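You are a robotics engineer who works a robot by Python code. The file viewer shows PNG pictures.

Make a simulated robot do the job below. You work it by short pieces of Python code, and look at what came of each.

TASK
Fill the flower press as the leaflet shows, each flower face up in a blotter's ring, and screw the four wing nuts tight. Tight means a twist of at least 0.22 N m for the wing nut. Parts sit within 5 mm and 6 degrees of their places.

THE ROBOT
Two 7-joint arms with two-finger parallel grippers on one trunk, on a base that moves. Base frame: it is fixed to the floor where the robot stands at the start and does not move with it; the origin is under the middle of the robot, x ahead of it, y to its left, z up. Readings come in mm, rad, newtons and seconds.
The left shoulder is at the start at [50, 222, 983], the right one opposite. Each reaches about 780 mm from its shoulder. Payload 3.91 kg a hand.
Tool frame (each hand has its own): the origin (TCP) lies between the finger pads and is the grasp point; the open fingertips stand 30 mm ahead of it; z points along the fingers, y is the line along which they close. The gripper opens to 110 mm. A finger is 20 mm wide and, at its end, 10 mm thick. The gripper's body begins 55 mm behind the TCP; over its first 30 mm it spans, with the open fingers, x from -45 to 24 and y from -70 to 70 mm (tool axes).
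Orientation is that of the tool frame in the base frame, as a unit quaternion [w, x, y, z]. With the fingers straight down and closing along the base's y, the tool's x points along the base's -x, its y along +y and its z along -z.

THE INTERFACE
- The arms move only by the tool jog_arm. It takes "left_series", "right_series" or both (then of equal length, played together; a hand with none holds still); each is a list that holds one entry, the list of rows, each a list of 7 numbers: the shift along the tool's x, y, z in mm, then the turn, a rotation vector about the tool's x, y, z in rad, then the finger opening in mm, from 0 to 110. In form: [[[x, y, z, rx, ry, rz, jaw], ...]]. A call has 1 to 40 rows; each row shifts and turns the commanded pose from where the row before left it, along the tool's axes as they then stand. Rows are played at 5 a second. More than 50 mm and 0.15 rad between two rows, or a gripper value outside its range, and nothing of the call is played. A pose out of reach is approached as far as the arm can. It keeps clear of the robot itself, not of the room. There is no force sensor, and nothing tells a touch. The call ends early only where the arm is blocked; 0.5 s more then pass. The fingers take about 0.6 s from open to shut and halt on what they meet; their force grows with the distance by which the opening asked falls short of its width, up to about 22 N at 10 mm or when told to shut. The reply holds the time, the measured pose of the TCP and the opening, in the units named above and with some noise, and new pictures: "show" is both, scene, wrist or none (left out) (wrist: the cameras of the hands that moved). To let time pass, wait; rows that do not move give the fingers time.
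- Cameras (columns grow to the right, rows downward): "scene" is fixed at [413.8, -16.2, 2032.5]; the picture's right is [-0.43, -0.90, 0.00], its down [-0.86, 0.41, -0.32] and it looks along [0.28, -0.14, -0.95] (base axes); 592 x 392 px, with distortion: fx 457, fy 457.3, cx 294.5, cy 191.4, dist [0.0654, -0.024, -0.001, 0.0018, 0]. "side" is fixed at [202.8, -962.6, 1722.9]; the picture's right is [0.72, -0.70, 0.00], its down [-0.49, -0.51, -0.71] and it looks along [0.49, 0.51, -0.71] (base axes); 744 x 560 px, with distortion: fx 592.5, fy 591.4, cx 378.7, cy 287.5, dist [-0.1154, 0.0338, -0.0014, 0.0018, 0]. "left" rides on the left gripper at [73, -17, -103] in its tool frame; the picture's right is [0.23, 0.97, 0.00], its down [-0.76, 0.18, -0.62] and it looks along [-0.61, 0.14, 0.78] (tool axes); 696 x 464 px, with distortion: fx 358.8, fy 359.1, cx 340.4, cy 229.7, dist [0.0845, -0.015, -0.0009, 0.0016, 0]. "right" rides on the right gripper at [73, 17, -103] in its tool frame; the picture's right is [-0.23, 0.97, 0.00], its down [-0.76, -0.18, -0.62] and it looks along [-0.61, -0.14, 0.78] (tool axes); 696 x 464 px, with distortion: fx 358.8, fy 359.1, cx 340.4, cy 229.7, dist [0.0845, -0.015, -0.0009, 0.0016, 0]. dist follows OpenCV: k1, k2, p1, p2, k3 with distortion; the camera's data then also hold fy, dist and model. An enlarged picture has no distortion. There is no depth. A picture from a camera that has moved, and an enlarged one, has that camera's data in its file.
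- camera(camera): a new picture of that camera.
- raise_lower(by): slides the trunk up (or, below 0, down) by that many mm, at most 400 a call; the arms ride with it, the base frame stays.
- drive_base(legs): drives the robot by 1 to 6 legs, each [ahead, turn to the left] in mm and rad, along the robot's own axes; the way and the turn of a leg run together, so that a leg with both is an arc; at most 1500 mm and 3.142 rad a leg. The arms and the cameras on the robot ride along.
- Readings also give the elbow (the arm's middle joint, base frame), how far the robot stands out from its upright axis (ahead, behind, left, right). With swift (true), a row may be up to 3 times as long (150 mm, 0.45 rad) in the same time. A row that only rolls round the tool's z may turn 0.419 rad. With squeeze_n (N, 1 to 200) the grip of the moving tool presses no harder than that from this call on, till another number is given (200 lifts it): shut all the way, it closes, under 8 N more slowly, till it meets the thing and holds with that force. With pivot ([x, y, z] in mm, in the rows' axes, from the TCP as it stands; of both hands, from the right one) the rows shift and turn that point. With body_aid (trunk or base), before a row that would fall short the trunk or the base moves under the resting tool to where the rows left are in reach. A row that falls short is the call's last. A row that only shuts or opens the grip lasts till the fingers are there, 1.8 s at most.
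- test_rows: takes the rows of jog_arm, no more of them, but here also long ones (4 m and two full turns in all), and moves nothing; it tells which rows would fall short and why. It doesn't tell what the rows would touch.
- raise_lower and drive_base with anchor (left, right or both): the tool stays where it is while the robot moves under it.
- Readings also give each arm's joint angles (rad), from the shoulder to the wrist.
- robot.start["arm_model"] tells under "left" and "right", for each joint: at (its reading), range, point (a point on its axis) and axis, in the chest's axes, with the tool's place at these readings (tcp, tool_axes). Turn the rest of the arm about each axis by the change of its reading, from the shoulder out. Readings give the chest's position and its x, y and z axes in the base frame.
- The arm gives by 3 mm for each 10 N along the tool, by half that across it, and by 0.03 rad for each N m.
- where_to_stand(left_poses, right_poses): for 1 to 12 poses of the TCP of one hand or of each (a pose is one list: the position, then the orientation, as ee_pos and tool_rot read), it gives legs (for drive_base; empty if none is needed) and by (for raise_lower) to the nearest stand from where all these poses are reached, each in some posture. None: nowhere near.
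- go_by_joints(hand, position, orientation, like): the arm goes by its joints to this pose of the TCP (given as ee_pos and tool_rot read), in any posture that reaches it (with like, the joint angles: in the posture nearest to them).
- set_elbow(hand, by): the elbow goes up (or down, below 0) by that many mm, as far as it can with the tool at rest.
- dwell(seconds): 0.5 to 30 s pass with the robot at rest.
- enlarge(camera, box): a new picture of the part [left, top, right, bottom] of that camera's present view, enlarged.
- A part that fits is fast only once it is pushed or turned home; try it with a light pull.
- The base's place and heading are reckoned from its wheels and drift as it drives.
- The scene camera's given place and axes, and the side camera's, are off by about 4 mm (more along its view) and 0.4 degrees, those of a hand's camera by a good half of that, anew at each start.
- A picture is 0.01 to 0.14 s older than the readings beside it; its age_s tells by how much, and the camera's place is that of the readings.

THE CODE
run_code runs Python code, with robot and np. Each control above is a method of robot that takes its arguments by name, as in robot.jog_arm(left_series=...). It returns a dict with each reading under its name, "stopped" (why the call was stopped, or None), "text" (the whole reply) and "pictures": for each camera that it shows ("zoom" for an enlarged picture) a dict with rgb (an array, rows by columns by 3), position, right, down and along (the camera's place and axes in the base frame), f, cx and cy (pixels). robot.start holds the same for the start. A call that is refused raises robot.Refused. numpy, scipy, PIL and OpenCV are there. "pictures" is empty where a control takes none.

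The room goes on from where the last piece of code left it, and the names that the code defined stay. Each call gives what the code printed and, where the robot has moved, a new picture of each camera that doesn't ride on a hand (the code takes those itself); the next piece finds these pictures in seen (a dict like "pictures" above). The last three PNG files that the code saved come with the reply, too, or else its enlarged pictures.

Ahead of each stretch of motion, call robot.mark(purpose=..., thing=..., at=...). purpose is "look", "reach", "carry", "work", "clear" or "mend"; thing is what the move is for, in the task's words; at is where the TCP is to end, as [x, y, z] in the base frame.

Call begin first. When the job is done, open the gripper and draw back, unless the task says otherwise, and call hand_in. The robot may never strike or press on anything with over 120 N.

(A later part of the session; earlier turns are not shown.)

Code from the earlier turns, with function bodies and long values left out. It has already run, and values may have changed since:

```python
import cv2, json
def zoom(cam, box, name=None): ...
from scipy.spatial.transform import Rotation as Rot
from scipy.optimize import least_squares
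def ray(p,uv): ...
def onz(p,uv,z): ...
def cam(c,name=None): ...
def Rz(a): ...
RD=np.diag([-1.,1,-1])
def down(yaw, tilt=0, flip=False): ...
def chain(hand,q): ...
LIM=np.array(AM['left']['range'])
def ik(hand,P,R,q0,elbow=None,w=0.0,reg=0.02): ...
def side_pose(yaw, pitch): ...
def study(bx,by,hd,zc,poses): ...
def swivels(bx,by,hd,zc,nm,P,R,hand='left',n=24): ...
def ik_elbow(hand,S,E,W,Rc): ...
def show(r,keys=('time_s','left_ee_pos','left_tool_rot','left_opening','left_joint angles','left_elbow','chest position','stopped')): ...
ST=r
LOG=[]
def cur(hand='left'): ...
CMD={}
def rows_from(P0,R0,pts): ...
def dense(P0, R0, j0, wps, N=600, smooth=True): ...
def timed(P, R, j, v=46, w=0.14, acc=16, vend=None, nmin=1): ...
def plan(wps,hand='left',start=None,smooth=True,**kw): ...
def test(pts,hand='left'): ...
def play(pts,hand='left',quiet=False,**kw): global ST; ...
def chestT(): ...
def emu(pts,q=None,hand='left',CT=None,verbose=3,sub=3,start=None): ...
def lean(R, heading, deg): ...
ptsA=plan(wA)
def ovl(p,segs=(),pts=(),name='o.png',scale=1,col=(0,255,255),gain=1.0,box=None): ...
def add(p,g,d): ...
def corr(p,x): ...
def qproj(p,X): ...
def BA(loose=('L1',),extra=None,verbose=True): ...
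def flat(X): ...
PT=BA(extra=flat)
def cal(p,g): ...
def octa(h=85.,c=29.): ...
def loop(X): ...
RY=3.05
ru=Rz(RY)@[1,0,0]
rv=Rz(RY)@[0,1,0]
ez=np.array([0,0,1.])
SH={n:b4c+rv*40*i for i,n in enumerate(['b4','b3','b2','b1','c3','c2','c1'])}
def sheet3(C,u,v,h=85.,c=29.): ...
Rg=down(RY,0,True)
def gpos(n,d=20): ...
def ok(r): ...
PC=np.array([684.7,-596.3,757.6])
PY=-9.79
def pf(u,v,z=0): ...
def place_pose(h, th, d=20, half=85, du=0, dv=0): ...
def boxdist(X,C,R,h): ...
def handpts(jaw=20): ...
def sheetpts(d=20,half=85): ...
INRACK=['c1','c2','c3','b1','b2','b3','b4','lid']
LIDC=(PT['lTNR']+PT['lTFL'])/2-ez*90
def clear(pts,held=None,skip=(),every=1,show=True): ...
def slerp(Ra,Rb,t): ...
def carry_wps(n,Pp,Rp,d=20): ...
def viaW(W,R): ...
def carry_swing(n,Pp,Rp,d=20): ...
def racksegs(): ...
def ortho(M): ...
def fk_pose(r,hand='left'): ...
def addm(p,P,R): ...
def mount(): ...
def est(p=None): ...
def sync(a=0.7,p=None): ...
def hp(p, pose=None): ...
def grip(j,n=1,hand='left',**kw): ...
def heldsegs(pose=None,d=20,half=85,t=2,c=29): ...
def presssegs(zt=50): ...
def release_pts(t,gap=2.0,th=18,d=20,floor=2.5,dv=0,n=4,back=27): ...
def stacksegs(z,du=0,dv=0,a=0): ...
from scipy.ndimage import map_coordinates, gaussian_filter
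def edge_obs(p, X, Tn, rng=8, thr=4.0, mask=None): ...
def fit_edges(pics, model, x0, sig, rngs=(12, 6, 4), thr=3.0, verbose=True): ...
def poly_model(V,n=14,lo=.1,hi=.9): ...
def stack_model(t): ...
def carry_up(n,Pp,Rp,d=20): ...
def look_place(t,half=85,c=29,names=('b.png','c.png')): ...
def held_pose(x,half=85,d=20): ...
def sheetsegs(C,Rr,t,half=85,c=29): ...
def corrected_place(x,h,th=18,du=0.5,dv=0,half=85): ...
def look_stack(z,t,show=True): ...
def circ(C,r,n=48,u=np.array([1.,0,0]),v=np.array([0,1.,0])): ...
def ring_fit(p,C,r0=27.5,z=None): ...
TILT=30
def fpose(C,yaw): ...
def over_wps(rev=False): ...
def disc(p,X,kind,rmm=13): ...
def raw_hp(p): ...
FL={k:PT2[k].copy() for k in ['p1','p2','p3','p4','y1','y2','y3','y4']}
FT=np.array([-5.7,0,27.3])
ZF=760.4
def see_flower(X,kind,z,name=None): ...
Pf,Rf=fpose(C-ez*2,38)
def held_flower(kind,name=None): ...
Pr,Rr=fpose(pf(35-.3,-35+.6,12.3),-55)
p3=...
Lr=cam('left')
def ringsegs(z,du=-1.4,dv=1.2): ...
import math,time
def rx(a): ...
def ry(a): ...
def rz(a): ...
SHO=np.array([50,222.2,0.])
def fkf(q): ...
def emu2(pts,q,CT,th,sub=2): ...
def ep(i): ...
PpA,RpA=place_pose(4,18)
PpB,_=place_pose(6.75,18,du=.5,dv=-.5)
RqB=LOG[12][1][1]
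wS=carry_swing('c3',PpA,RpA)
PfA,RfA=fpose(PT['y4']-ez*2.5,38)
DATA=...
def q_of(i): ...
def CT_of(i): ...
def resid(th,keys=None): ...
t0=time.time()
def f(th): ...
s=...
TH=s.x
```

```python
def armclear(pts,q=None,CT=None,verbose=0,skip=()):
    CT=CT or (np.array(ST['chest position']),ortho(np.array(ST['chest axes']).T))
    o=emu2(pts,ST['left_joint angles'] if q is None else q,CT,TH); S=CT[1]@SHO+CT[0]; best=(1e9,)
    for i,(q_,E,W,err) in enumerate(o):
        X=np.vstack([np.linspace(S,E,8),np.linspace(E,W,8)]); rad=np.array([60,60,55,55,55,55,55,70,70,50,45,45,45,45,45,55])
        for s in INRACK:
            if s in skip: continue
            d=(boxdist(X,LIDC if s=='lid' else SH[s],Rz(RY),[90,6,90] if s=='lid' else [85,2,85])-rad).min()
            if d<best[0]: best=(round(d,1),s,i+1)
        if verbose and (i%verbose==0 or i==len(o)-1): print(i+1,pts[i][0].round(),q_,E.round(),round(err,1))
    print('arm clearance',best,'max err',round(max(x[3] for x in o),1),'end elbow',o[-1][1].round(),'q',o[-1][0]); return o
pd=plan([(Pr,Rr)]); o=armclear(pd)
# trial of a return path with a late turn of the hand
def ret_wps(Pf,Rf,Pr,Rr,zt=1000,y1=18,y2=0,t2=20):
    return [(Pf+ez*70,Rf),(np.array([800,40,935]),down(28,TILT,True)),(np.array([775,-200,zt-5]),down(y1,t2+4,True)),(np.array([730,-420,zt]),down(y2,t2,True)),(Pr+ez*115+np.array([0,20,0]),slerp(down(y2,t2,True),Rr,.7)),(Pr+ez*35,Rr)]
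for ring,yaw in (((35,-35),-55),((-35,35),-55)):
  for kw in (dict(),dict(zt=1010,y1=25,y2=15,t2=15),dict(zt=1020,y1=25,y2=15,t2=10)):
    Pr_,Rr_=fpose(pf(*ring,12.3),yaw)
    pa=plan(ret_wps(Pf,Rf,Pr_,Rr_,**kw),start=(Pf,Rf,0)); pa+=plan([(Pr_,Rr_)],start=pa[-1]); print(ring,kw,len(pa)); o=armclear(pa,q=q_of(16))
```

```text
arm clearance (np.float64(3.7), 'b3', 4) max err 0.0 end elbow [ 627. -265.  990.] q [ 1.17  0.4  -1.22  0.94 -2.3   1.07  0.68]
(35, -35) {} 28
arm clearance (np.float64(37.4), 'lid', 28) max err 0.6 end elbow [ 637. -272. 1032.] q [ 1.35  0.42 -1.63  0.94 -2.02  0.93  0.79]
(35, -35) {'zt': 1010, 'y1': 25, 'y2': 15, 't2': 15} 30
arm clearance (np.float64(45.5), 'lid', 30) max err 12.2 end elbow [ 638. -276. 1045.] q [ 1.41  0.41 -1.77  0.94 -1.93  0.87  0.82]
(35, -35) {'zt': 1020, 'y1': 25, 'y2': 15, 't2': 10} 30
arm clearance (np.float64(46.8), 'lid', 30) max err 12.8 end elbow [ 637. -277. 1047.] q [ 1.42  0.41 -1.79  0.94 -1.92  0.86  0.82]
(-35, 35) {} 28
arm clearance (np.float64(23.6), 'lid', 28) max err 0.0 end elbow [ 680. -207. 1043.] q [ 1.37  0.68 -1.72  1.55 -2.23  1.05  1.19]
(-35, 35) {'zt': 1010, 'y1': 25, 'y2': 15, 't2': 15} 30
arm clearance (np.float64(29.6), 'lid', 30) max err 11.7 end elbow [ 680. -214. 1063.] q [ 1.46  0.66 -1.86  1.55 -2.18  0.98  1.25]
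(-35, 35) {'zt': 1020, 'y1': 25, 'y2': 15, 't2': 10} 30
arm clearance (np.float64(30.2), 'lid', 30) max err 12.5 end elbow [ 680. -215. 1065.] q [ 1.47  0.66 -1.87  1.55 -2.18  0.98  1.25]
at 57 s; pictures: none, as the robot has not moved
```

```python
c0,Rb0=CT_of(18)
for dz in (45,60):
    CT=(c0+ez*dz,Rb0); P,R=CMD['left']
    pd=plan([(Pr,Rr)],start=(P+ez*dz,R,0)); print('dz',dz); o=armclear(pd,CT=CT); q=o[-1][0]; st=pd[-1]
    for fn,fy,ring in (('y3',25,(35,35)),('y2',38,(-35,-35)),('y1',42,(-35,35)),('p1',45,(35,-35))):
        Pf_,Rf_=fpose(FL[fn]-ez*2,fy); Pr_,Rr_=fpose(pf(*ring,12.3),-55)
        pa=plan([(st[0]+ez*100,st[1]),(np.array([725,-430,985]),down(-35,TILT,True))]+over_wps()[1:]+[(Pf_+ez*100-Rf_[:,0]*15,Rf_),(Pf_+ez*40,Rf_)],start=st); pa+=plan([(Pf_,Rf_)],start=pa[-1])
        o=armclear(pa,q=q,CT=CT); q=o[-1][0]
        pb=plan(ret_wps(Pf_,Rf_,Pr_,Rr_),start=pa[-1]); pb+=plan([(Pr_,Rr_)],start=pb[-1]); o=armclear(pb,q=q,CT=CT); q=o[-1][0]; st=pb[-1]; clear(pa+pb)
```

```text
dz 45
arm clearance (np.float64(31.1), 'lid', 5) max err 0.0 end elbow [ 614. -271. 1020.] q [ 1.12  0.34 -1.26  0.82 -2.3   0.95  0.66]
arm clearance (np.float64(39.2), 'b3', 1) max err 0.0 end elbow [ 629.  114. 1172.] q [ 1.    1.88 -2.    1.46 -2.1   0.46  1.64]
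arm clearance (np.float64(25.9), 'lid', 27) max err 0.0 end elbow [ 668. -207. 1045.] q [ 1.18  0.64 -1.52  1.22 -2.22  0.91  0.88]
{('hand', 'lid'): (28.2, 11), ('hand', 'table'): (13.6, 27)}
arm clearance (np.float64(36.8), 'lid', 1) max err 0.0 end elbow [ 607.  138. 1156.] q [ 1.28  1.96 -2.23  1.3  -1.92  0.5   1.49]
arm clearance (np.float64(43.8), 'lid', 29) max err 0.0 end elbow [ 631. -269. 1049.] q [ 1.25  0.4  -1.64  1.13 -2.24  0.96  1.06]
{('hand', 'lid'): (27.4, 9), ('hand', 'table'): (13.7, 27)}
arm clearance (np.float64(53.7), 'lid', 1) max err 0.0 end elbow [ 584.  156. 1138.] q [ 1.47  2.05 -2.36  1.15 -1.76  0.49  1.22]
arm clearance (np.float64(26.2), 'lid', 30) max err 0.0 end elbow [ 671. -208. 1053.] q [ 1.22  0.65 -1.65  1.47 -2.33  1.    1.18]
{('hand', 'lid'): (27.8, 10), ('hand', 'table'): (13.7, 29)}
arm clearance (np.float64(36.9), 'lid', 1) max err 0.0 end elbow [ 572.  158. 1084.] q [ 1.86  2.11 -2.45  0.72 -1.52  0.59  0.64]
arm clearance (np.float64(45.5), 'lid', 31) max err 0.0 end elbow [ 621. -278. 1045.] q [ 1.23  0.36 -1.54  0.82 -2.1   0.87  0.74]
{('hand', 'lid'): (27.6, 9), ('hand', 'table'): (13.7, 30)}
dz 60
arm clearance (np.float64(37.0), 'lid', 5) max err 0.0 end elbow [ 608. -275. 1031.] q [ 1.1   0.32 -1.27  0.77 -2.3   0.91  0.65]
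arm clearance (np.float64(45.1), 'lid', 1) max err 0.0 end elbow [ 638.  105. 1180.] q [ 0.98  1.83 -2.03  1.42 -2.14  0.42  1.72]
arm clearance (np.float64(28.3), 'lid', 27) max err 0.0 end elbow [ 664. -208. 1050.] q [ 1.14  0.62 -1.5   1.18 -2.24  0.89  0.87]
{('hand', 'lid'): (28.2, 11), ('hand', 'table'): (13.6, 27)}
arm clearance (np.float64(39.2), 'lid', 1) max err 0.0 end elbow [ 622.  124. 1170.] q [ 1.21  1.89 -2.29  1.27 -1.89  0.41  1.57]
arm clearance (np.float64(46.2), 'lid', 29) max err 0.0 end elbow [ 625. -270. 1054.] q [ 1.21  0.39 -1.61  1.09 -2.27  0.94  1.05]
{('hand', 'lid'): (27.4, 9), ('hand', 'table'): (13.7, 27)}
arm clearance (np.float64(56.1), 'lid', 1) max err 0.0 end elbow [ 598.  146. 1151.] q [ 1.46  1.98 -2.47  1.11 -1.69  0.41  1.25]
arm clearance (np.float64(27.5), 'lid', 30) max err 0.0 end elbow [ 667. -208. 1058.] q [ 1.18  0.63 -1.63  1.43 -2.36  0.98  1.17]
{('hand', 'lid'): (27.8, 10), ('hand', 'table'): (13.7, 29)}
arm clearance (np.float64(38.3), 'lid', 1) max err 0.0 end elbow [ 572.  153. 1081.] q [ 1.99  2.13 -2.48  0.65 -1.58  0.61  0.6 ]
arm clearance (np.float64(52.9), 'lid', 31) max err 0.0 end elbow [ 616. -282. 1057.] q [ 1.23  0.33 -1.6   0.76 -2.06  0.81  0.74]
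{('hand', 'lid'): (27.6, 9), ('hand', 'table'): (13.7, 30)}
at 57 s; pictures: none, as the robot has not moved
```

```python
_play0=play; PLOG=[]
def play(pts,hand='left',quiet=False,**kw):
    q0=np.array(ST[hand+'_joint angles']); r=_play0(pts,hand,quiet,**kw)
    if hand=='left': PLOG.append((pts,q0,r))
    return r
r=robot.raise_lower(by=45,anchor='left'); ST=r; show(r)
Lr=cam('left'); sync(1.0,Lr)
Lz=hp(zoom('left',[140,30,500,290]))
def rings_fit(p,z,x0=(-1.4,1.2),verbose=True):
    # ring pixels seen on the blotter -> blotter offset, turn and height
    im=gaussian_filter(p['rgb'].astype(float),(1,1,0)); g=im.mean(2); x=np.array([x0[0],x0[1],0,z],float)
    for rng in (5,2.5):
        Q=[]
        for a in(-35,35):
            for b in(-35,35):
                C=pf(*(Rz(x[2])[:2,:2]@[a,b]+x[:2]),x[3])
                for t in np.arange(0,6.28,.08):
                    rr=np.arange(27.54-rng,27.54+rng,.05); uv=qproj(p,C+rr[:,None]*np.array([np.cos(t),np.sin(t),0]))
                    if uv.min()<1 or uv[:,0].max()>g.shape[1]-2 or uv[:,1].max()>g.shape[0]-2: continue
                    v=map_coordinates(g,[uv[:,1],uv[:,0]],order=1); k=v.argmin(); e=min(v[:8].mean(),v[-8:].mean())
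                    ends=np.array([im[int(uv[i,1]),int(uv[i,0])] for i in(0,-1)])
                    if e-v[k]>0.18*e and 10<k<len(rr)-10 and e>0.55*np.percentile(g,90) and (ends.min(1)/ends.max(1)).min()>.7: Q.append((a,b,uv[k]))
        if len(Q)<15: print('few ring points',len(Q)); return None
        V=np.array([ray(p,q[2])[1] for q in Q]); AB=np.array([q[:2] for q in Q],float)
        def f(y):
            X=p['position']+V*((PC[2]+y[3]-p['position'][2])/V[:,2])[:,None]; U=((X-PC)@Rz(PY))[:,:2]
            return np.concatenate([np.linalg.norm(U-(AB@Rz(y[2])[:2,:2].T+y[:2]),axis=1)-27.54,[y[2]*.3,(y[3]-z)*.1]])
        s=least_squares(f,x,loss='cauchy',f_scale=.2); x=s.x
    if verbose: print('rings',x,len(Q),np.median(np.abs(s.fun)).round(2))
    return x
x=rings_fit(Lz,6); ovl(Lz,ringsegs(x[3],x[0],x[1]),name='a.png',scale=1.3)
o=armclear(plan([(Pr,Rr)]))
```

```text
{'time_s': 58.6, 'left_ee_pos': [704.0, -628.2, 860.2], 'left_tool_rot': [0.121, 0.856, -0.447, 0.23], 'left_opening': 46.3, 'left_joint angles': [1.173, 0.41, -1.19, 0.997, -2.311, 1.121, 0.682], 'left_elbow': [631.5, -262.8, 1038.4], 'chest position': [193.7, -155.1, 1140.8], 'stopped': None}
sync [-0.13  0.26 -0.41] [-0.05  0.08  0.03]
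rings [-1.35  1.05 -0.    7.84] 55 0.05
arm clearance (np.float64(31.2), 'lid', 4) max err 0.0 end elbow [ 612. -272. 1020.] q [ 1.12  0.34 -1.25  0.81 -2.3   0.95  0.65]
at 59 s; pictures: scene, side, a.png
```

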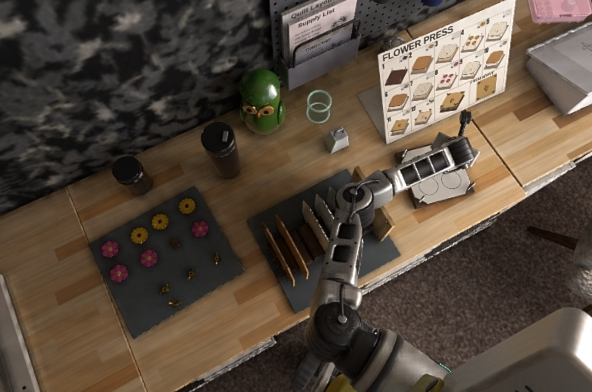

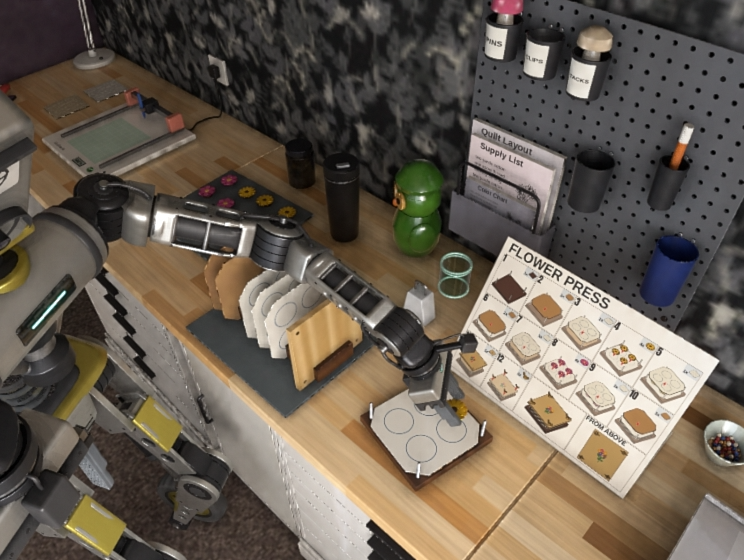

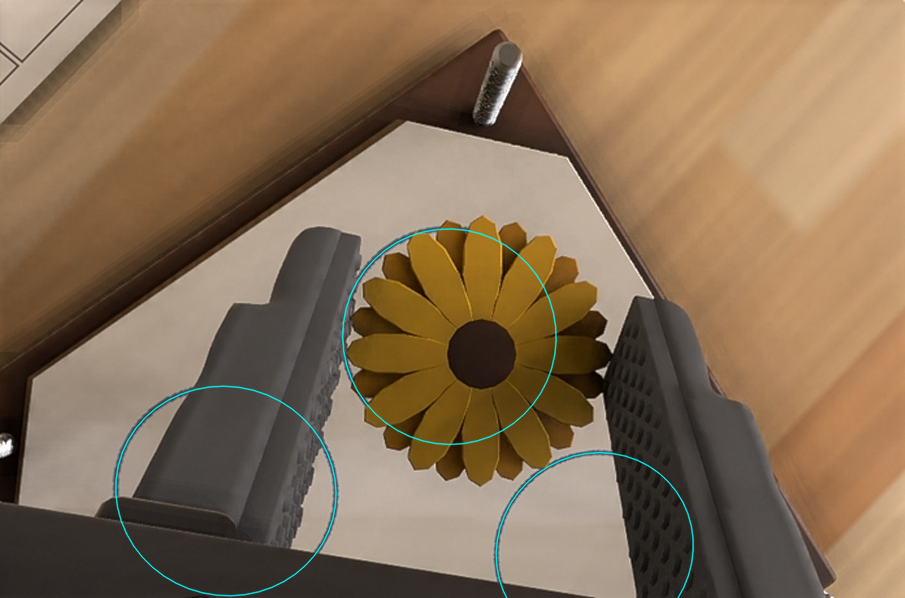

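```python
BOFF=np.array([-1.4,1.2])   # first blotter's offset on the base
def ring_target(x,ab,zf=5.5,shift=(0.9,-0.6)):
    uv=Rz(x[2])[:2,:2]@np.array(ab,float)+x[:2]+np.array(shift); return pf(uv[0],uv[1],x[3]+zf)
Pr,Rr=fpose(ring_target(x,(35,-35)),-55)
play(plan([(Pr+ez*35,Rr),(Pr,Rr)],v=30,acc=8))
Lz=hp(zoom('left',[140,30,500,290])); x2=rings_fit(Lz,x[3],x[:2]); ovl(Lz,ringsegs(x[3],x[0],x[1]),name='a.png',scale=1.3)
Sz=zoom('side',[420,395,495,455],'b.png')
```

```text
t=60.0 P [ 707.4 -628.6  795.5] dP [-0.47  0.49 -1.94] dR [-0.15  0.   -0.17] jaw 46.3 q [ 1.1   0.34 -1.21  0.83 -2.33  0.96  0.65] elb [ 612. -271. 1016.] chest z 1140.4
rings [-1.48 -0.04  0.18  8.38] 61 0.05
at 60 s; pictures: scene, side, a.png, b.png
```

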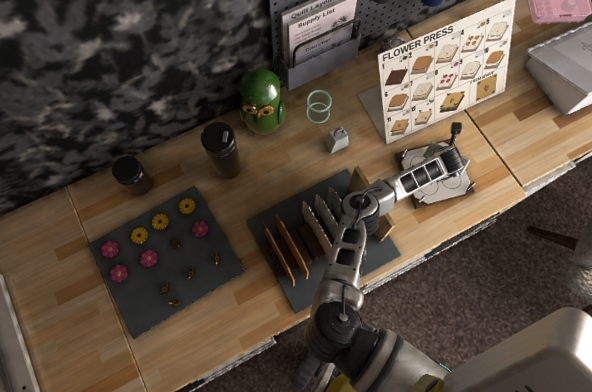

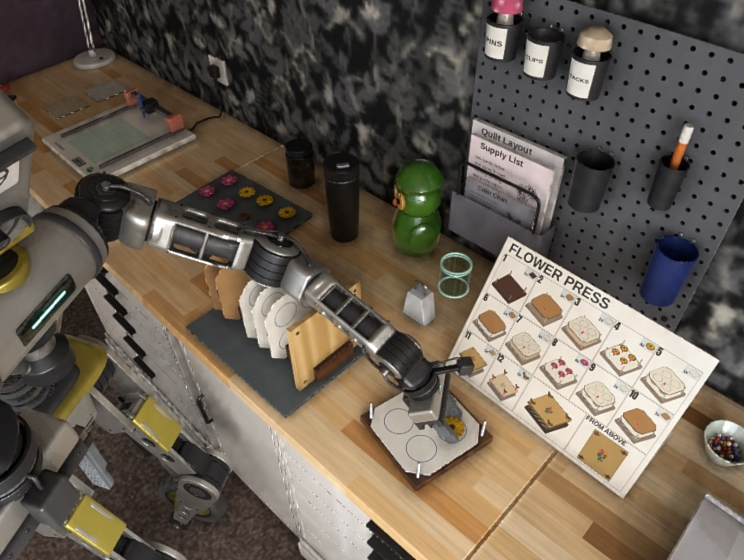

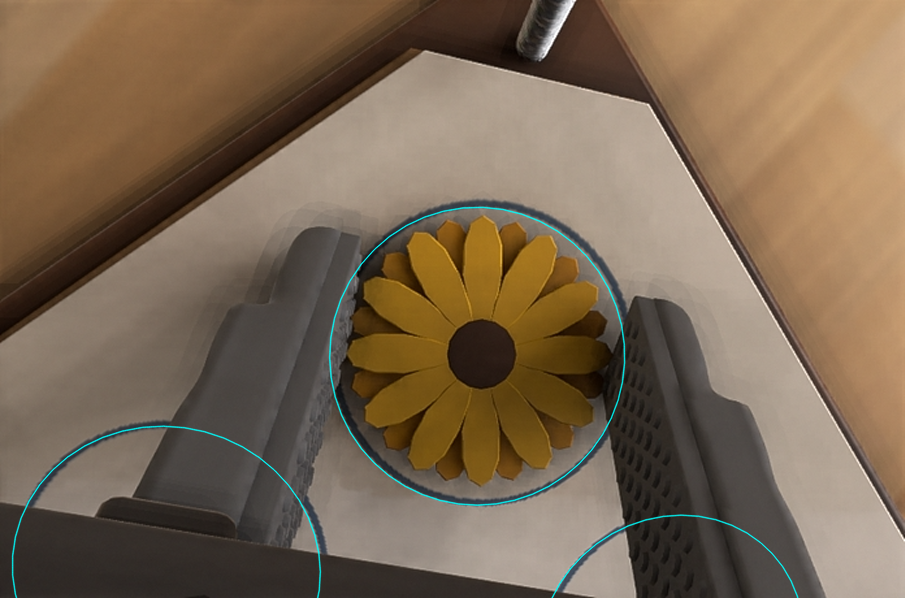

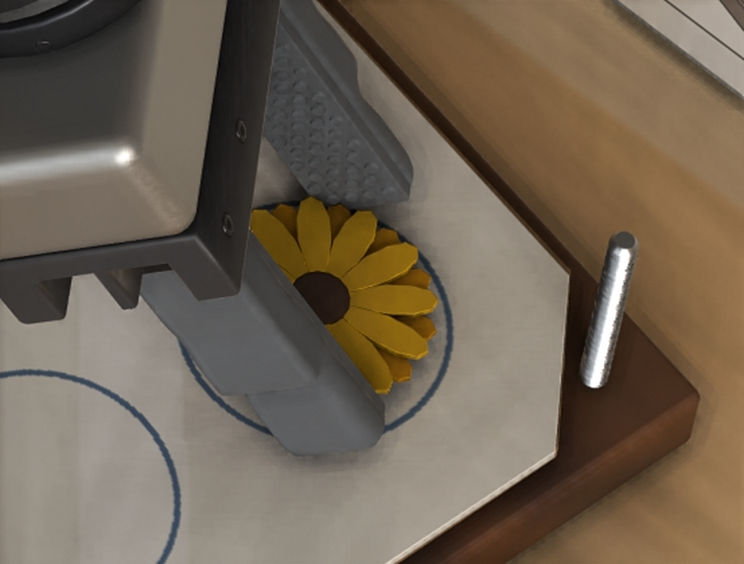

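```python
robot.mark(purpose='clear',thing='first yellow flower',at=[float(v) for v in Pr+ez*60])
grip(55,1)
Lz=hp(zoom('left',[140,30,500,290])); ovl(Lz,ringsegs(x2[3],x2[0],x2[1]),name='a.png',scale=1.3)
P,R=CMD['left']; X=P+R@FT; Cn,r_=see_flower(X,'y',X[2]+2); print('apparent disc',r_,'drop',(6.15/r_-1)*(Lz['position'][2]-X[2]-2))
def go_flower(fn,fy):
    global Pf,Rf
    Pf,Rf=fpose(FL[fn]-ez*1.6,fy); P,R=CMD['left']
    robot.mark(purpose='reach',thing=('yellow' if fn[0]=='y' else 'pink')+' flower',at=[float(v) for v in Pf])
    pa=plan([(P+ez*45,R,55),(P+ez*115+np.array([0,15,0]),R),(np.array([725,-430,990]),down(-35,TILT,True))]+over_wps()[1:]+[(Pf+ez*100-Rf[:,0]*15,Rf,58),(Pf+ez*35,Rf,58)])
    clear(pa); o=armclear(pa); r=test(pa+[(Pf,Rf,58)])
    if not ok(r): return None
    play(pa); sync(0.8); C,r_=see_flower(FL[fn],fn[0],ZF,'b.png'); print('flower',C,C-FL[fn],r_); return C
C=go_flower('y3',25)
Sz=cal(zoom('side',[375,375,495,475]),'side'); ovl(Sz,ringsegs(6.2),name='c.png')
```

```text
t=60.6 P [ 707.2 -628.7  795.6] dP [-0.67  0.39 -1.84] dR [-0.15  0.   -0.17] jaw 55.2 q [ 1.1   0.34 -1.21  0.83 -2.33  0.96  0.65] elb [ 612. -271. 1016.] chest z 1140.4
apparent disc 6.123833095048017 drop 0.638130525010634
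{('hand', 'lid'): (30.6, 11), ('hand', 'table'): (41.9, 1)}
arm clearance (np.float64(35.7), 'b3', 1) max err 0.0 end elbow [ 615.  125. 1192.] q [ 0.94  1.96 -1.86  1.53 -2.02  0.52  1.53]
25 rows: every row is in reach
t=65.9 P [892.6 103.3 822.3] dP [ 0.65 -0.74  2.62] dR [-0.07 -0.05 -0.15] jaw 58.9 q [ 1.09  1.99 -1.92  1.54 -2.03  0.58  1.46] elb [ 606.  137. 1180.] chest z 1139.6
sync [ 0.1  -0.28  2.96] [-0.12 -0.05 -0.04]
flower [899.87 107.7  760.4 ] [ 0.03 -0.02  0.61] 6.179404451305272
at 66 s; pictures: scene, side, a.png, b.png, c.png
```

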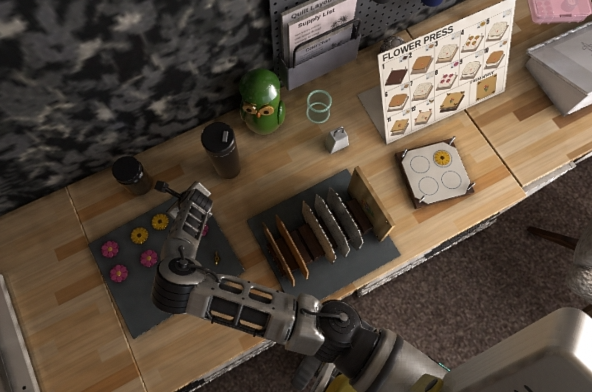

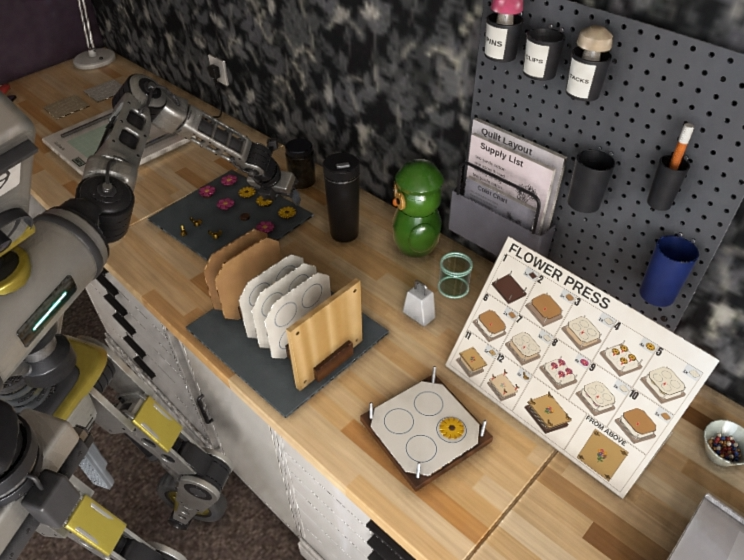

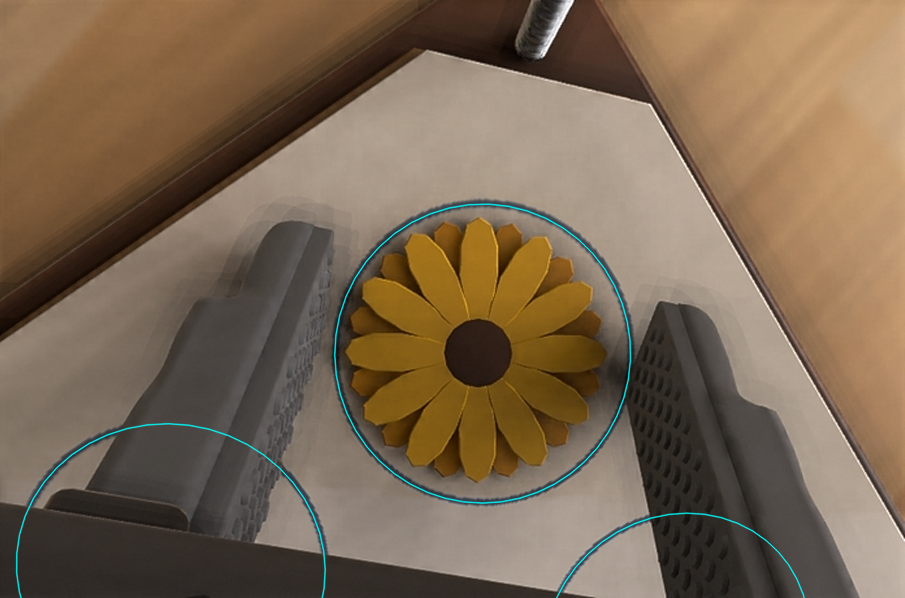

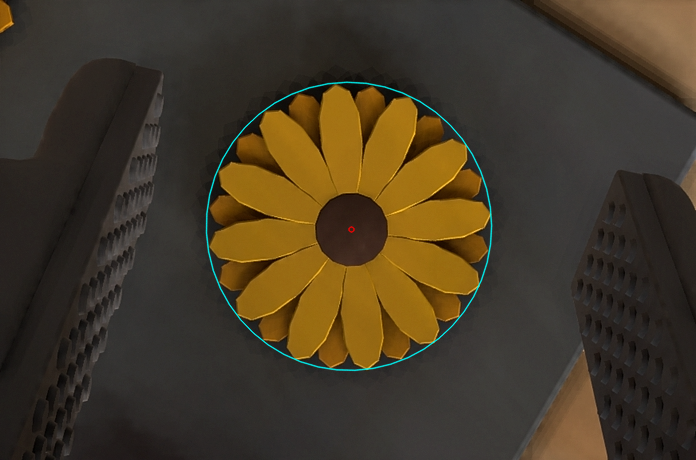

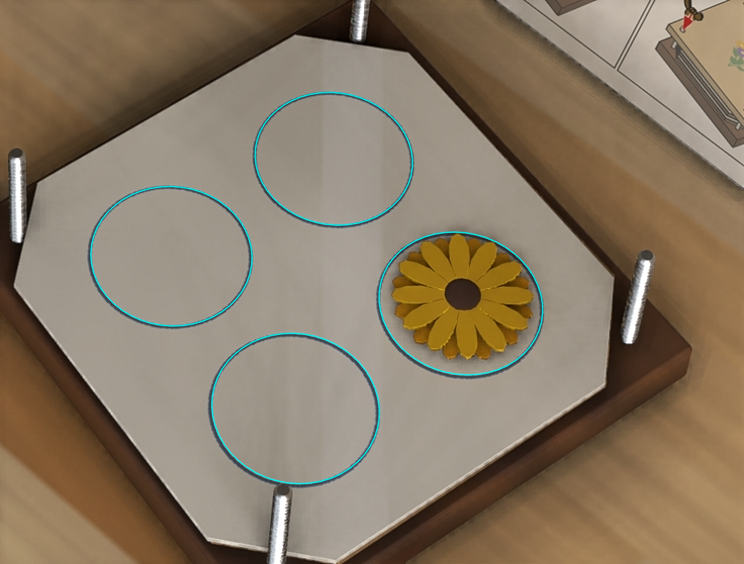

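```python
def take_flower(C,fy,kind):
    global Pf,Rf
    Pf,Rf=fpose(C-ez*2,fy); play(plan([(Pf+ez*18,Rf),(Pf,Rf)],v=25,acc=10),quiet=True); r=grip(0,1,squeeze_n=4)
    h,r_=held_flower(kind); print('held',h,r_); return 43<r['left_opening']<50
def carry_flower(ab,kind,zb,yaw=-55):
    global Pr,Rr
    Pr,Rr=fpose(pf(ab[0],ab[1],zb+6),yaw)
    robot.mark(purpose='carry',thing=('yellow' if kind=='y' else 'pink')+' flower',at=[float(v) for v in Pr])
    pb=plan(ret_wps(Pf,Rf,Pr,Rr)); clear(pb); o=armclear(pb+plan([(Pr,Rr)],start=pb[-1])); r=test(pb+[(Pr,Rr,0)])
    if not ok(r): return None
    play(pb); sync(0.8); h,r_=held_flower(kind); print('held',h,r_)
    Lz=hp(zoom('left',[140,20,520,290])); x=rings_fit(Lz,zb+.5,BOFF)
    ovl(Lz,ringsegs(x[3],x[0],x[1]) if x is not None else ringsegs(zb,*BOFF),name='a.png',scale=1.3); o=armclear(plan([(Pr,Rr)])); return x
if take_flower(C,25,'y'): x=carry_flower((35,35),'y',7)
```

```text
t=68.1 P [891.4 104.7 784.3] dP [-0.58  0.68 -0.59] dR [ 0.25  0.16 -0.18] jaw 46.3 q [ 1.1   1.9  -2.04  1.47 -2.1   0.5   1.59] elb [ 621.  123. 1166.] chest z 1139.6
held [-4.55 -0.57 27.96] 6.122585876669812
{('hand', 'lid'): (40.7, 14), ('hand', 'table'): (30.2, 1)}
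arm clearance (np.float64(27.8), 'lid', 27) max err 0.0 end elbow [ 670. -208. 1049.] q [ 1.2   0.64 -1.55  1.22 -2.21  0.91  0.9 ]
25 rows: every row is in reach
t=73.3 P [ 719.6 -559.1  829.2] dP [-0.54  1.52 -2.89] dR [ 0.14 -0.15 -0.09] jaw 46.2 q [ 1.13  0.67 -1.34  1.29 -2.27  1.04  0.82] elb [ 670. -198. 1039.] chest z 1141.6
sync [-0.63  1.62 -3.57] [ 0.08 -0.04 -0.08]
held [-4.65 -0.59 27.91] 6.147190297394185
rings [-1.41  1.23 -0.31  8.05] 109 0.07
arm clearance (np.float64(19.6), 'lid', 3) max err 0.0 end elbow [ 663. -202. 1030.] q [ 1.1   0.63 -1.38  1.22 -2.28  0.96  0.83]
at 73 s; pictures: scene, side, a.png
```

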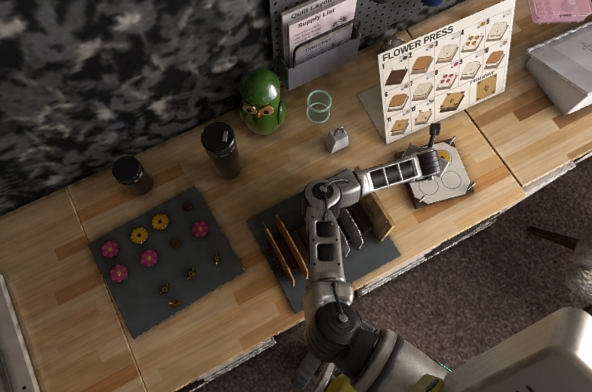

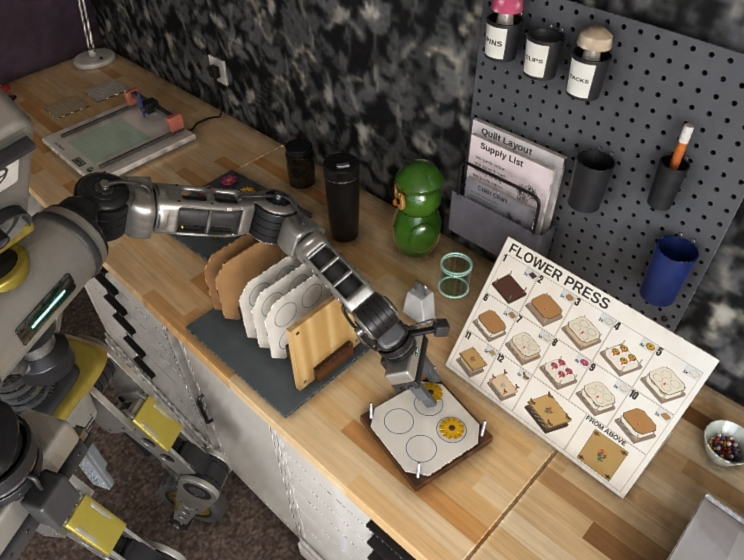

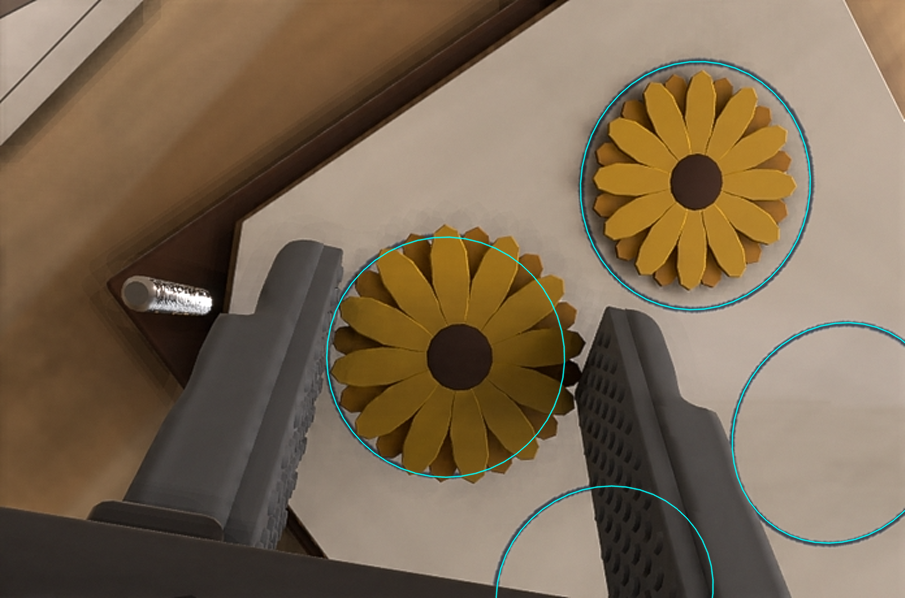

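```python
def put_flower(x,ab,kind,yaw=-55,shift=(0.9,-0.6),zf=5.7):
    global Pr,Rr
    h,_=held_flower(kind); Rr=down(yaw,TILT,True); off=Rr@(h-FT); off[2]=0
    Pr=ring_target(x,ab,zf,shift)-Rr@FT-off
    play(plan([(Pr+ez*20,Rr),(Pr,Rr)],v=25,acc=8))
    robot.mark(purpose='clear',thing=('yellow' if kind=='y' else 'pink')+' flower',at=[float(v) for v in Pr+ez*60])
    grip(55,1,quiet=True)
    Lz=hp(zoom('left',[140,30,500,290])); x2=rings_fit(Lz,x[3],x[:2]); ovl(Lz,ringsegs(x[3],x[0],x[1]),name='a.png',scale=1.0)
    if x2 is not None:
        X=ring_target(x2,ab,6,(0,0)); uv,_=disc(Lz,X,kind); print('flower from ring centre',(Rz(-PY)@(onz(Lz,uv,X[2])-X))[:2])
put_flower(x,(35,35),'y')
C=go_flower('y2',40)
Sz=cal(zoom('side',[375,375,495,475]),'side'); ovl(Sz,ringsegs(6.2),name='c.png')
```

```text
t=74.5 P [ 720.1 -560.   796.5] dP [ 1.38 -0.52 -1.35] dR [0.08 0.04 0.02] jaw 46.2 q [ 1.08  0.63 -1.35  1.22 -2.3   0.97  0.82] elb [ 661. -201. 1027.] chest z 1141.6
rings [-2.53  1.85 -0.17  8.97] 94 0.05
flower from ring centre [ 2.2  -1.13]
{('hand', 'lid'): (30.4, 10), ('hand', 'table'): (42.3, 1)}
arm clearance (np.float64(29.7), 'lid', 1) max err 0.0 end elbow [ 601.  139. 1183.] q [ 1.1   2.   -2.04  1.37 -1.85  0.55  1.48]
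25 rows: every row is in reach
t=80.3 P [883.6 188.4 820. ] dP [1.34 0.4  0.24] dR [0.11 0.19 0.  ] jaw 57.1 q [ 1.41  2.09 -2.09  1.37 -1.97  0.73  1.37] elb [ 576.  160. 1151.] chest z 1139.9
sync [0.62 0.66 1.35] [0.1  0.16 0.07]
flower [888.61 194.35 760.4 ] [-0.32  0.74  0.53] 6.133347356578182
at 80 s; pictures: scene, side, a.png, b.png, c.png
```

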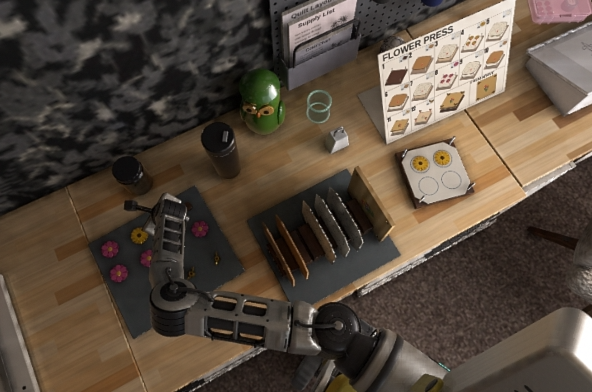

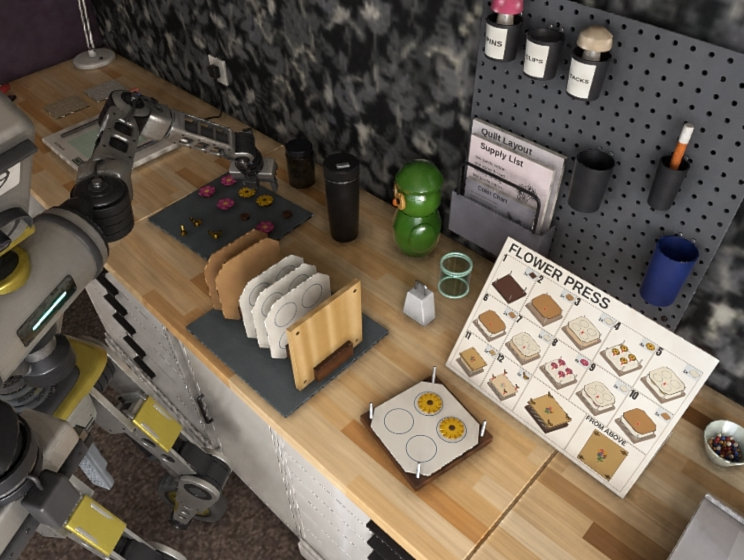

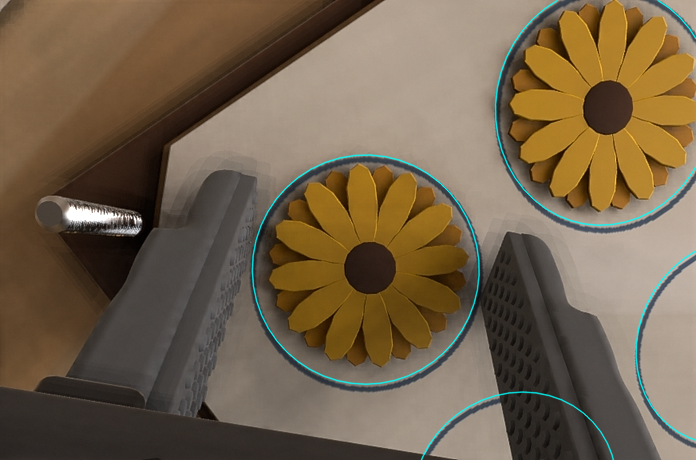

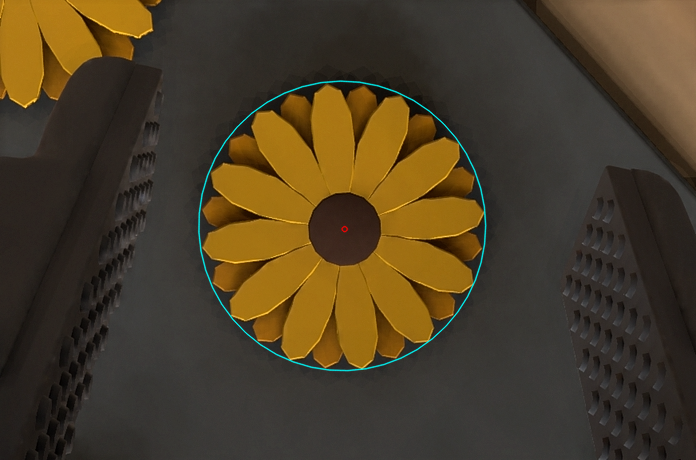

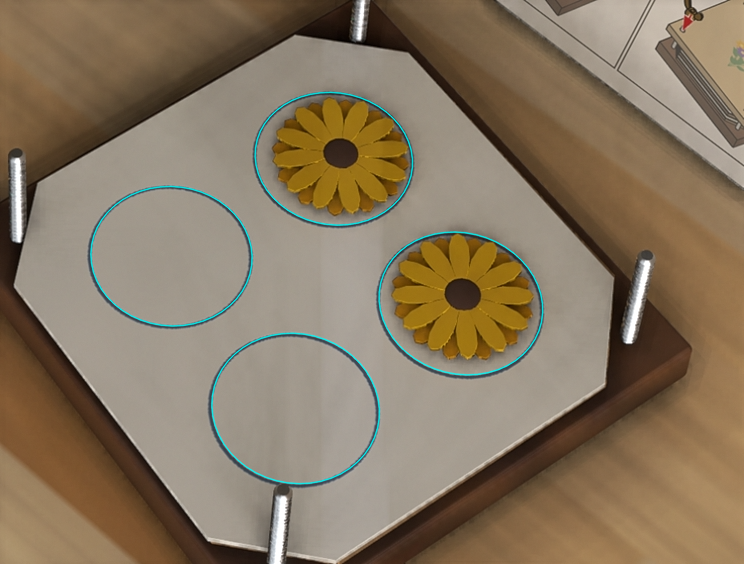

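```python
if take_flower(C,40,'y'): x=carry_flower((-35,-35),'y',7)
```

```text
t=82.3 P [883.  188.6 785.2] dP [ 1.06 -0.15  0.31] dR [0.11 0.19 0.  ] jaw 46.6 q [ 1.52  2.03 -2.28  1.3  -2.01  0.65  1.44] elb [ 591.  152. 1138.] chest z 1143.0
held [-5.1  -0.74 27.65] 6.1038596959511695
{('hand', 'lid'): (41.2, 16), ('hand', 'table'): (29.7, 1)}
arm clearance (np.float64(51.2), 'lid', 29) max err 0.0 end elbow [ 631. -273. 1061.] q [ 1.29  0.39 -1.72  1.12 -2.19  0.93  1.09]
27 rows: every row is in reach
t=87.9 P [ 636.7 -618.7  831.7] dP [-2.56 -1.   -0.39] dR [ 0.15 -0.    0.14] jaw 46.6 q [ 1.21  0.42 -1.44  1.2  -2.31  1.11  0.99] elb [ 633. -265. 1042.] chest z 1138.6
sync [-1.91 -1.13 -0.54] [ 0.16 -0.08  0.2 ]
held [-5.19 -0.76 27.6 ] 6.091573385302987
rings [-1.24  1.94 -0.15  8.52] 104 0.06
arm clearance (np.float64(32.3), 'lid', 3) max err 0.0 end elbow [ 627. -263. 1030.] q [ 1.17  0.4  -1.48  1.13 -2.33  1.03  1.  ]
at 88 s; pictures: scene, side, a.png
```

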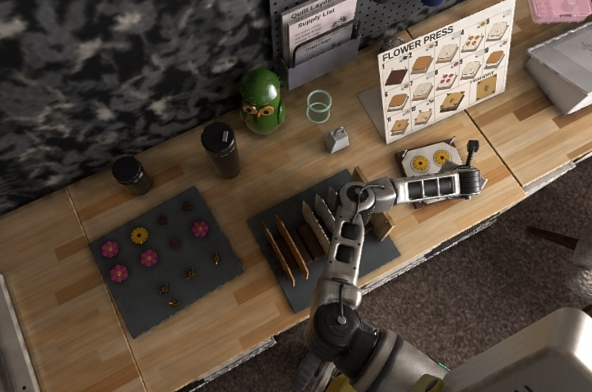

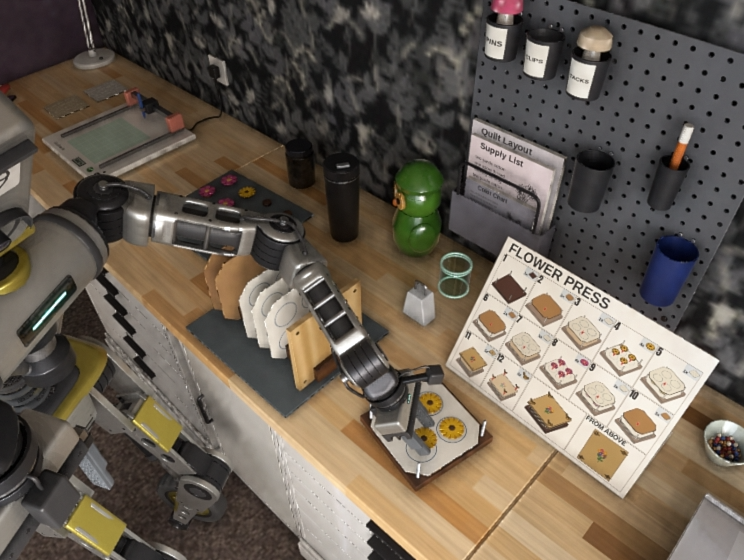

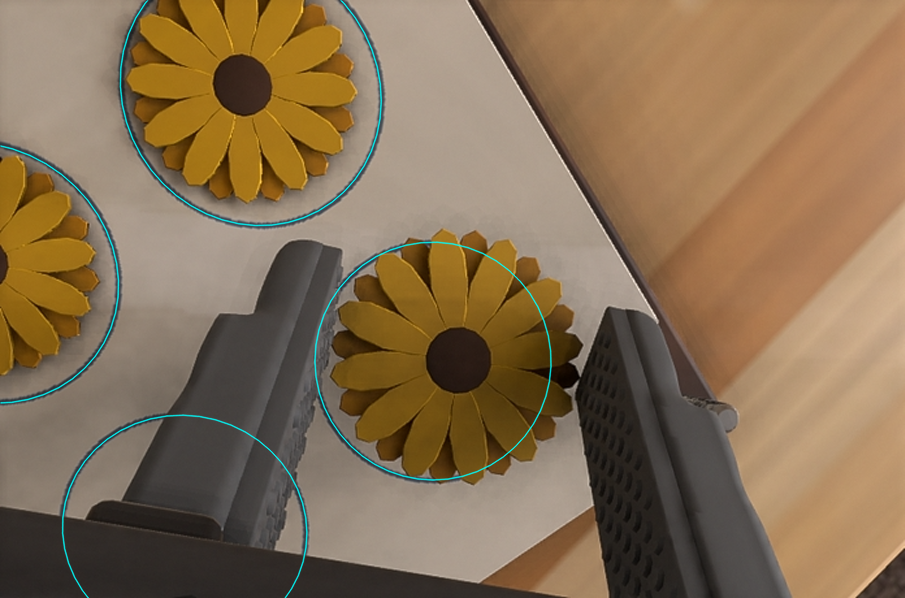

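```python
put_flower(x,(-35,-35),'y',shift=(0.6,-0.4),zf=5.8)
C=go_flower('y1',42)
Sz=cal(zoom('side',[375,375,495,475]),'side'); ovl(Sz,ringsegs(6.2),name='c.png')
```

```text
t=89.0 P [ 636.9 -615.2  798.3] dP [-0.96  0.72 -0.11] dR [ 0.12 -0.02 -0.23] jaw 46.6 q [ 1.15  0.41 -1.45  1.15 -2.34  1.04  0.99] elb [ 627. -258. 1024.] chest z 1138.6
rings [-2.41  0.64  0.11  8.11] 117 0.05
flower from ring centre [1.58 1.1 ]
{('hand', 'lid'): (30.3, 11), ('hand', 'table'): (43.7, 1)}
arm clearance (np.float64(40.3), 'lid', 1) max err 0.0 end elbow [ 580.  157. 1169.] q [ 1.25  2.08 -2.17  1.23 -1.68  0.51  1.2 ]
27 rows: every row is in reach
t=95.3 P [871.9 255.  818. ] dP [ 2.41  0.65 -1.74] dR [0.11 0.12 0.02] jaw 58.1 q [ 1.58  2.17 -2.17  1.21 -1.9   0.69  1.12] elb [ 552.  173. 1131.] chest z 1143.3
sync [ 2.6   0.6  -1.74] [0.07 0.11 0.01]
flower [875.53 261.04 760.4 ] [-0.43  0.86  0.55] 6.15381303177052
at 95 s; pictures: scene, side, a.png, b.png, c.png
```

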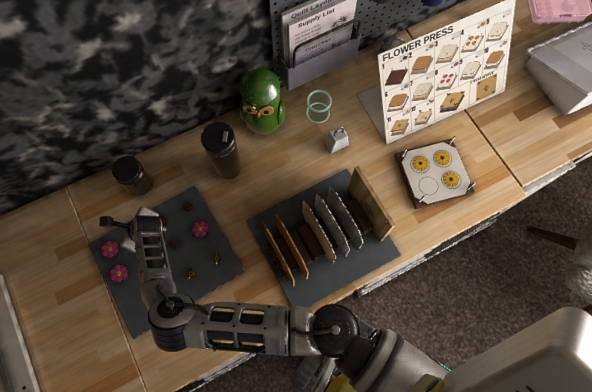

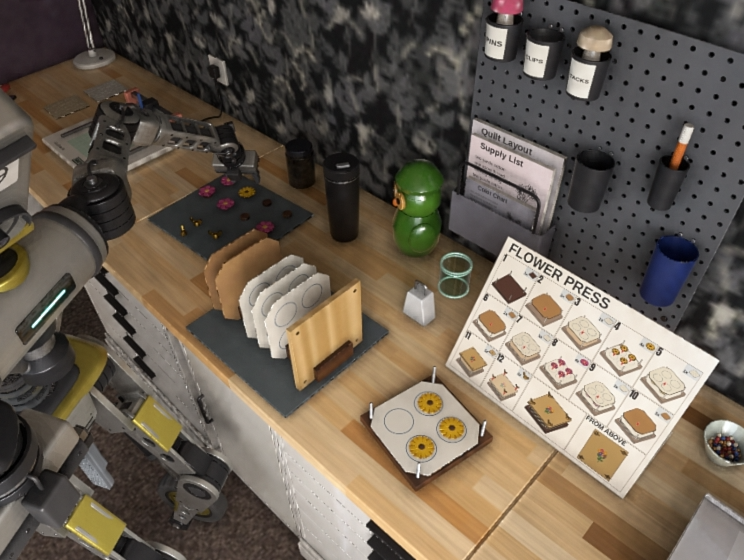

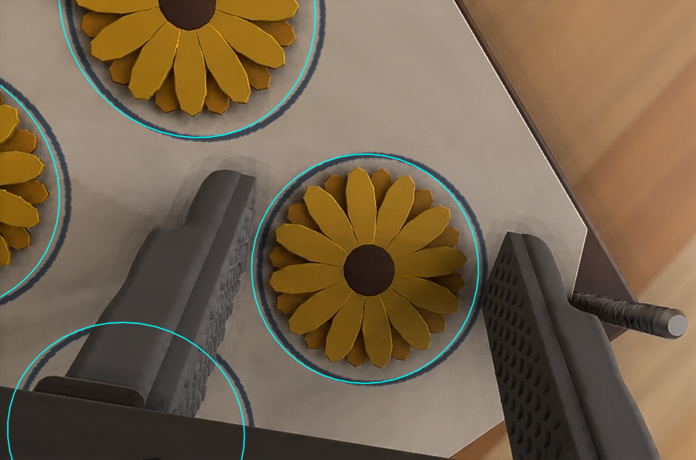

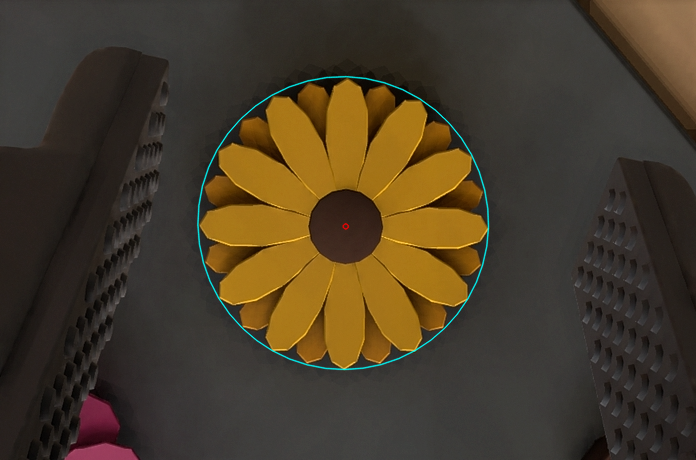

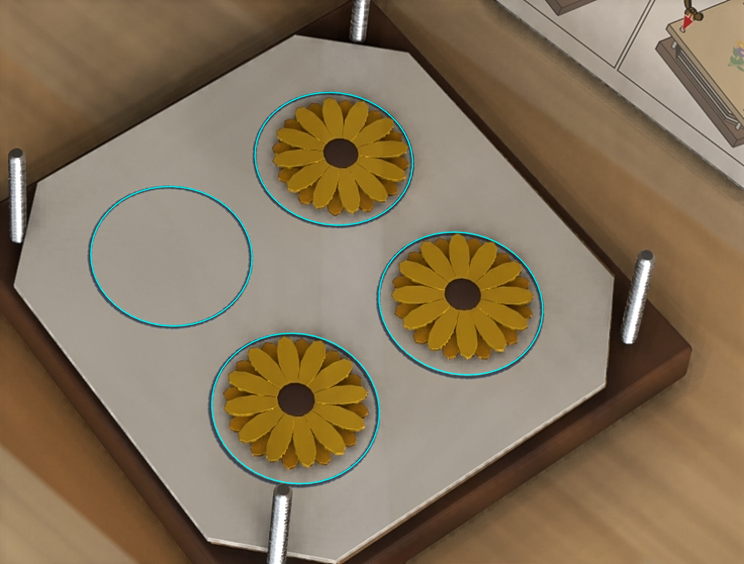

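```python
_rw=ret_wps
def ret_wps(Pf,Rf,Pr,Rr): return _rw(Pf,Rf,Pr,Rr,zt=1022,y1=22,y2=8,t2=17)
if take_flower(C,42,'y'): x=carry_flower((-35,35),'y',7)
```

```text
t=98.0 P [867.7 254.4 785.1] dP [-1.35 -0.81  0.21] dR [0.21 0.16 0.04] jaw 46.1 q [ 1.65  2.15 -2.3   1.16 -1.91  0.63  1.16] elb [ 560.  173. 1111.] chest z 1137.5
held [-4.87 -0.64 27.78] 6.139610804840798
{('hand', 'table'): (29.8, 1)}
arm clearance (np.float64(33.3), 'lid', 31) max err 0.0 end elbow [ 674. -217. 1075.] q [ 1.34  0.64 -1.81  1.47 -2.27  0.94  1.25]
29 rows: every row is in reach
t=104.0 P [ 650.3 -547.5  833.7] dP [-0.86  1.22  1.61] dR [-0.11 -0.15 -0.13] jaw 46.1 q [ 1.26  0.68 -1.61  1.54 -2.3   1.08  1.15] elb [ 674. -200. 1070.] chest z 1141.5
sync [-0.98  0.46  0.38] [-0.12 -0.18 -0.05]
held [-4.93 -0.62 27.75] 6.157358456855636
rings [-1.99  0.87 -0.19  7.02] 119 0.06
arm clearance (np.float64(26.6), 'lid', 3) max err 0.0 end elbow [ 669. -207. 1054.] q [ 1.22  0.64 -1.64  1.46 -2.33  1.    1.17]
at 104 s; pictures: scene, side, a.png
```

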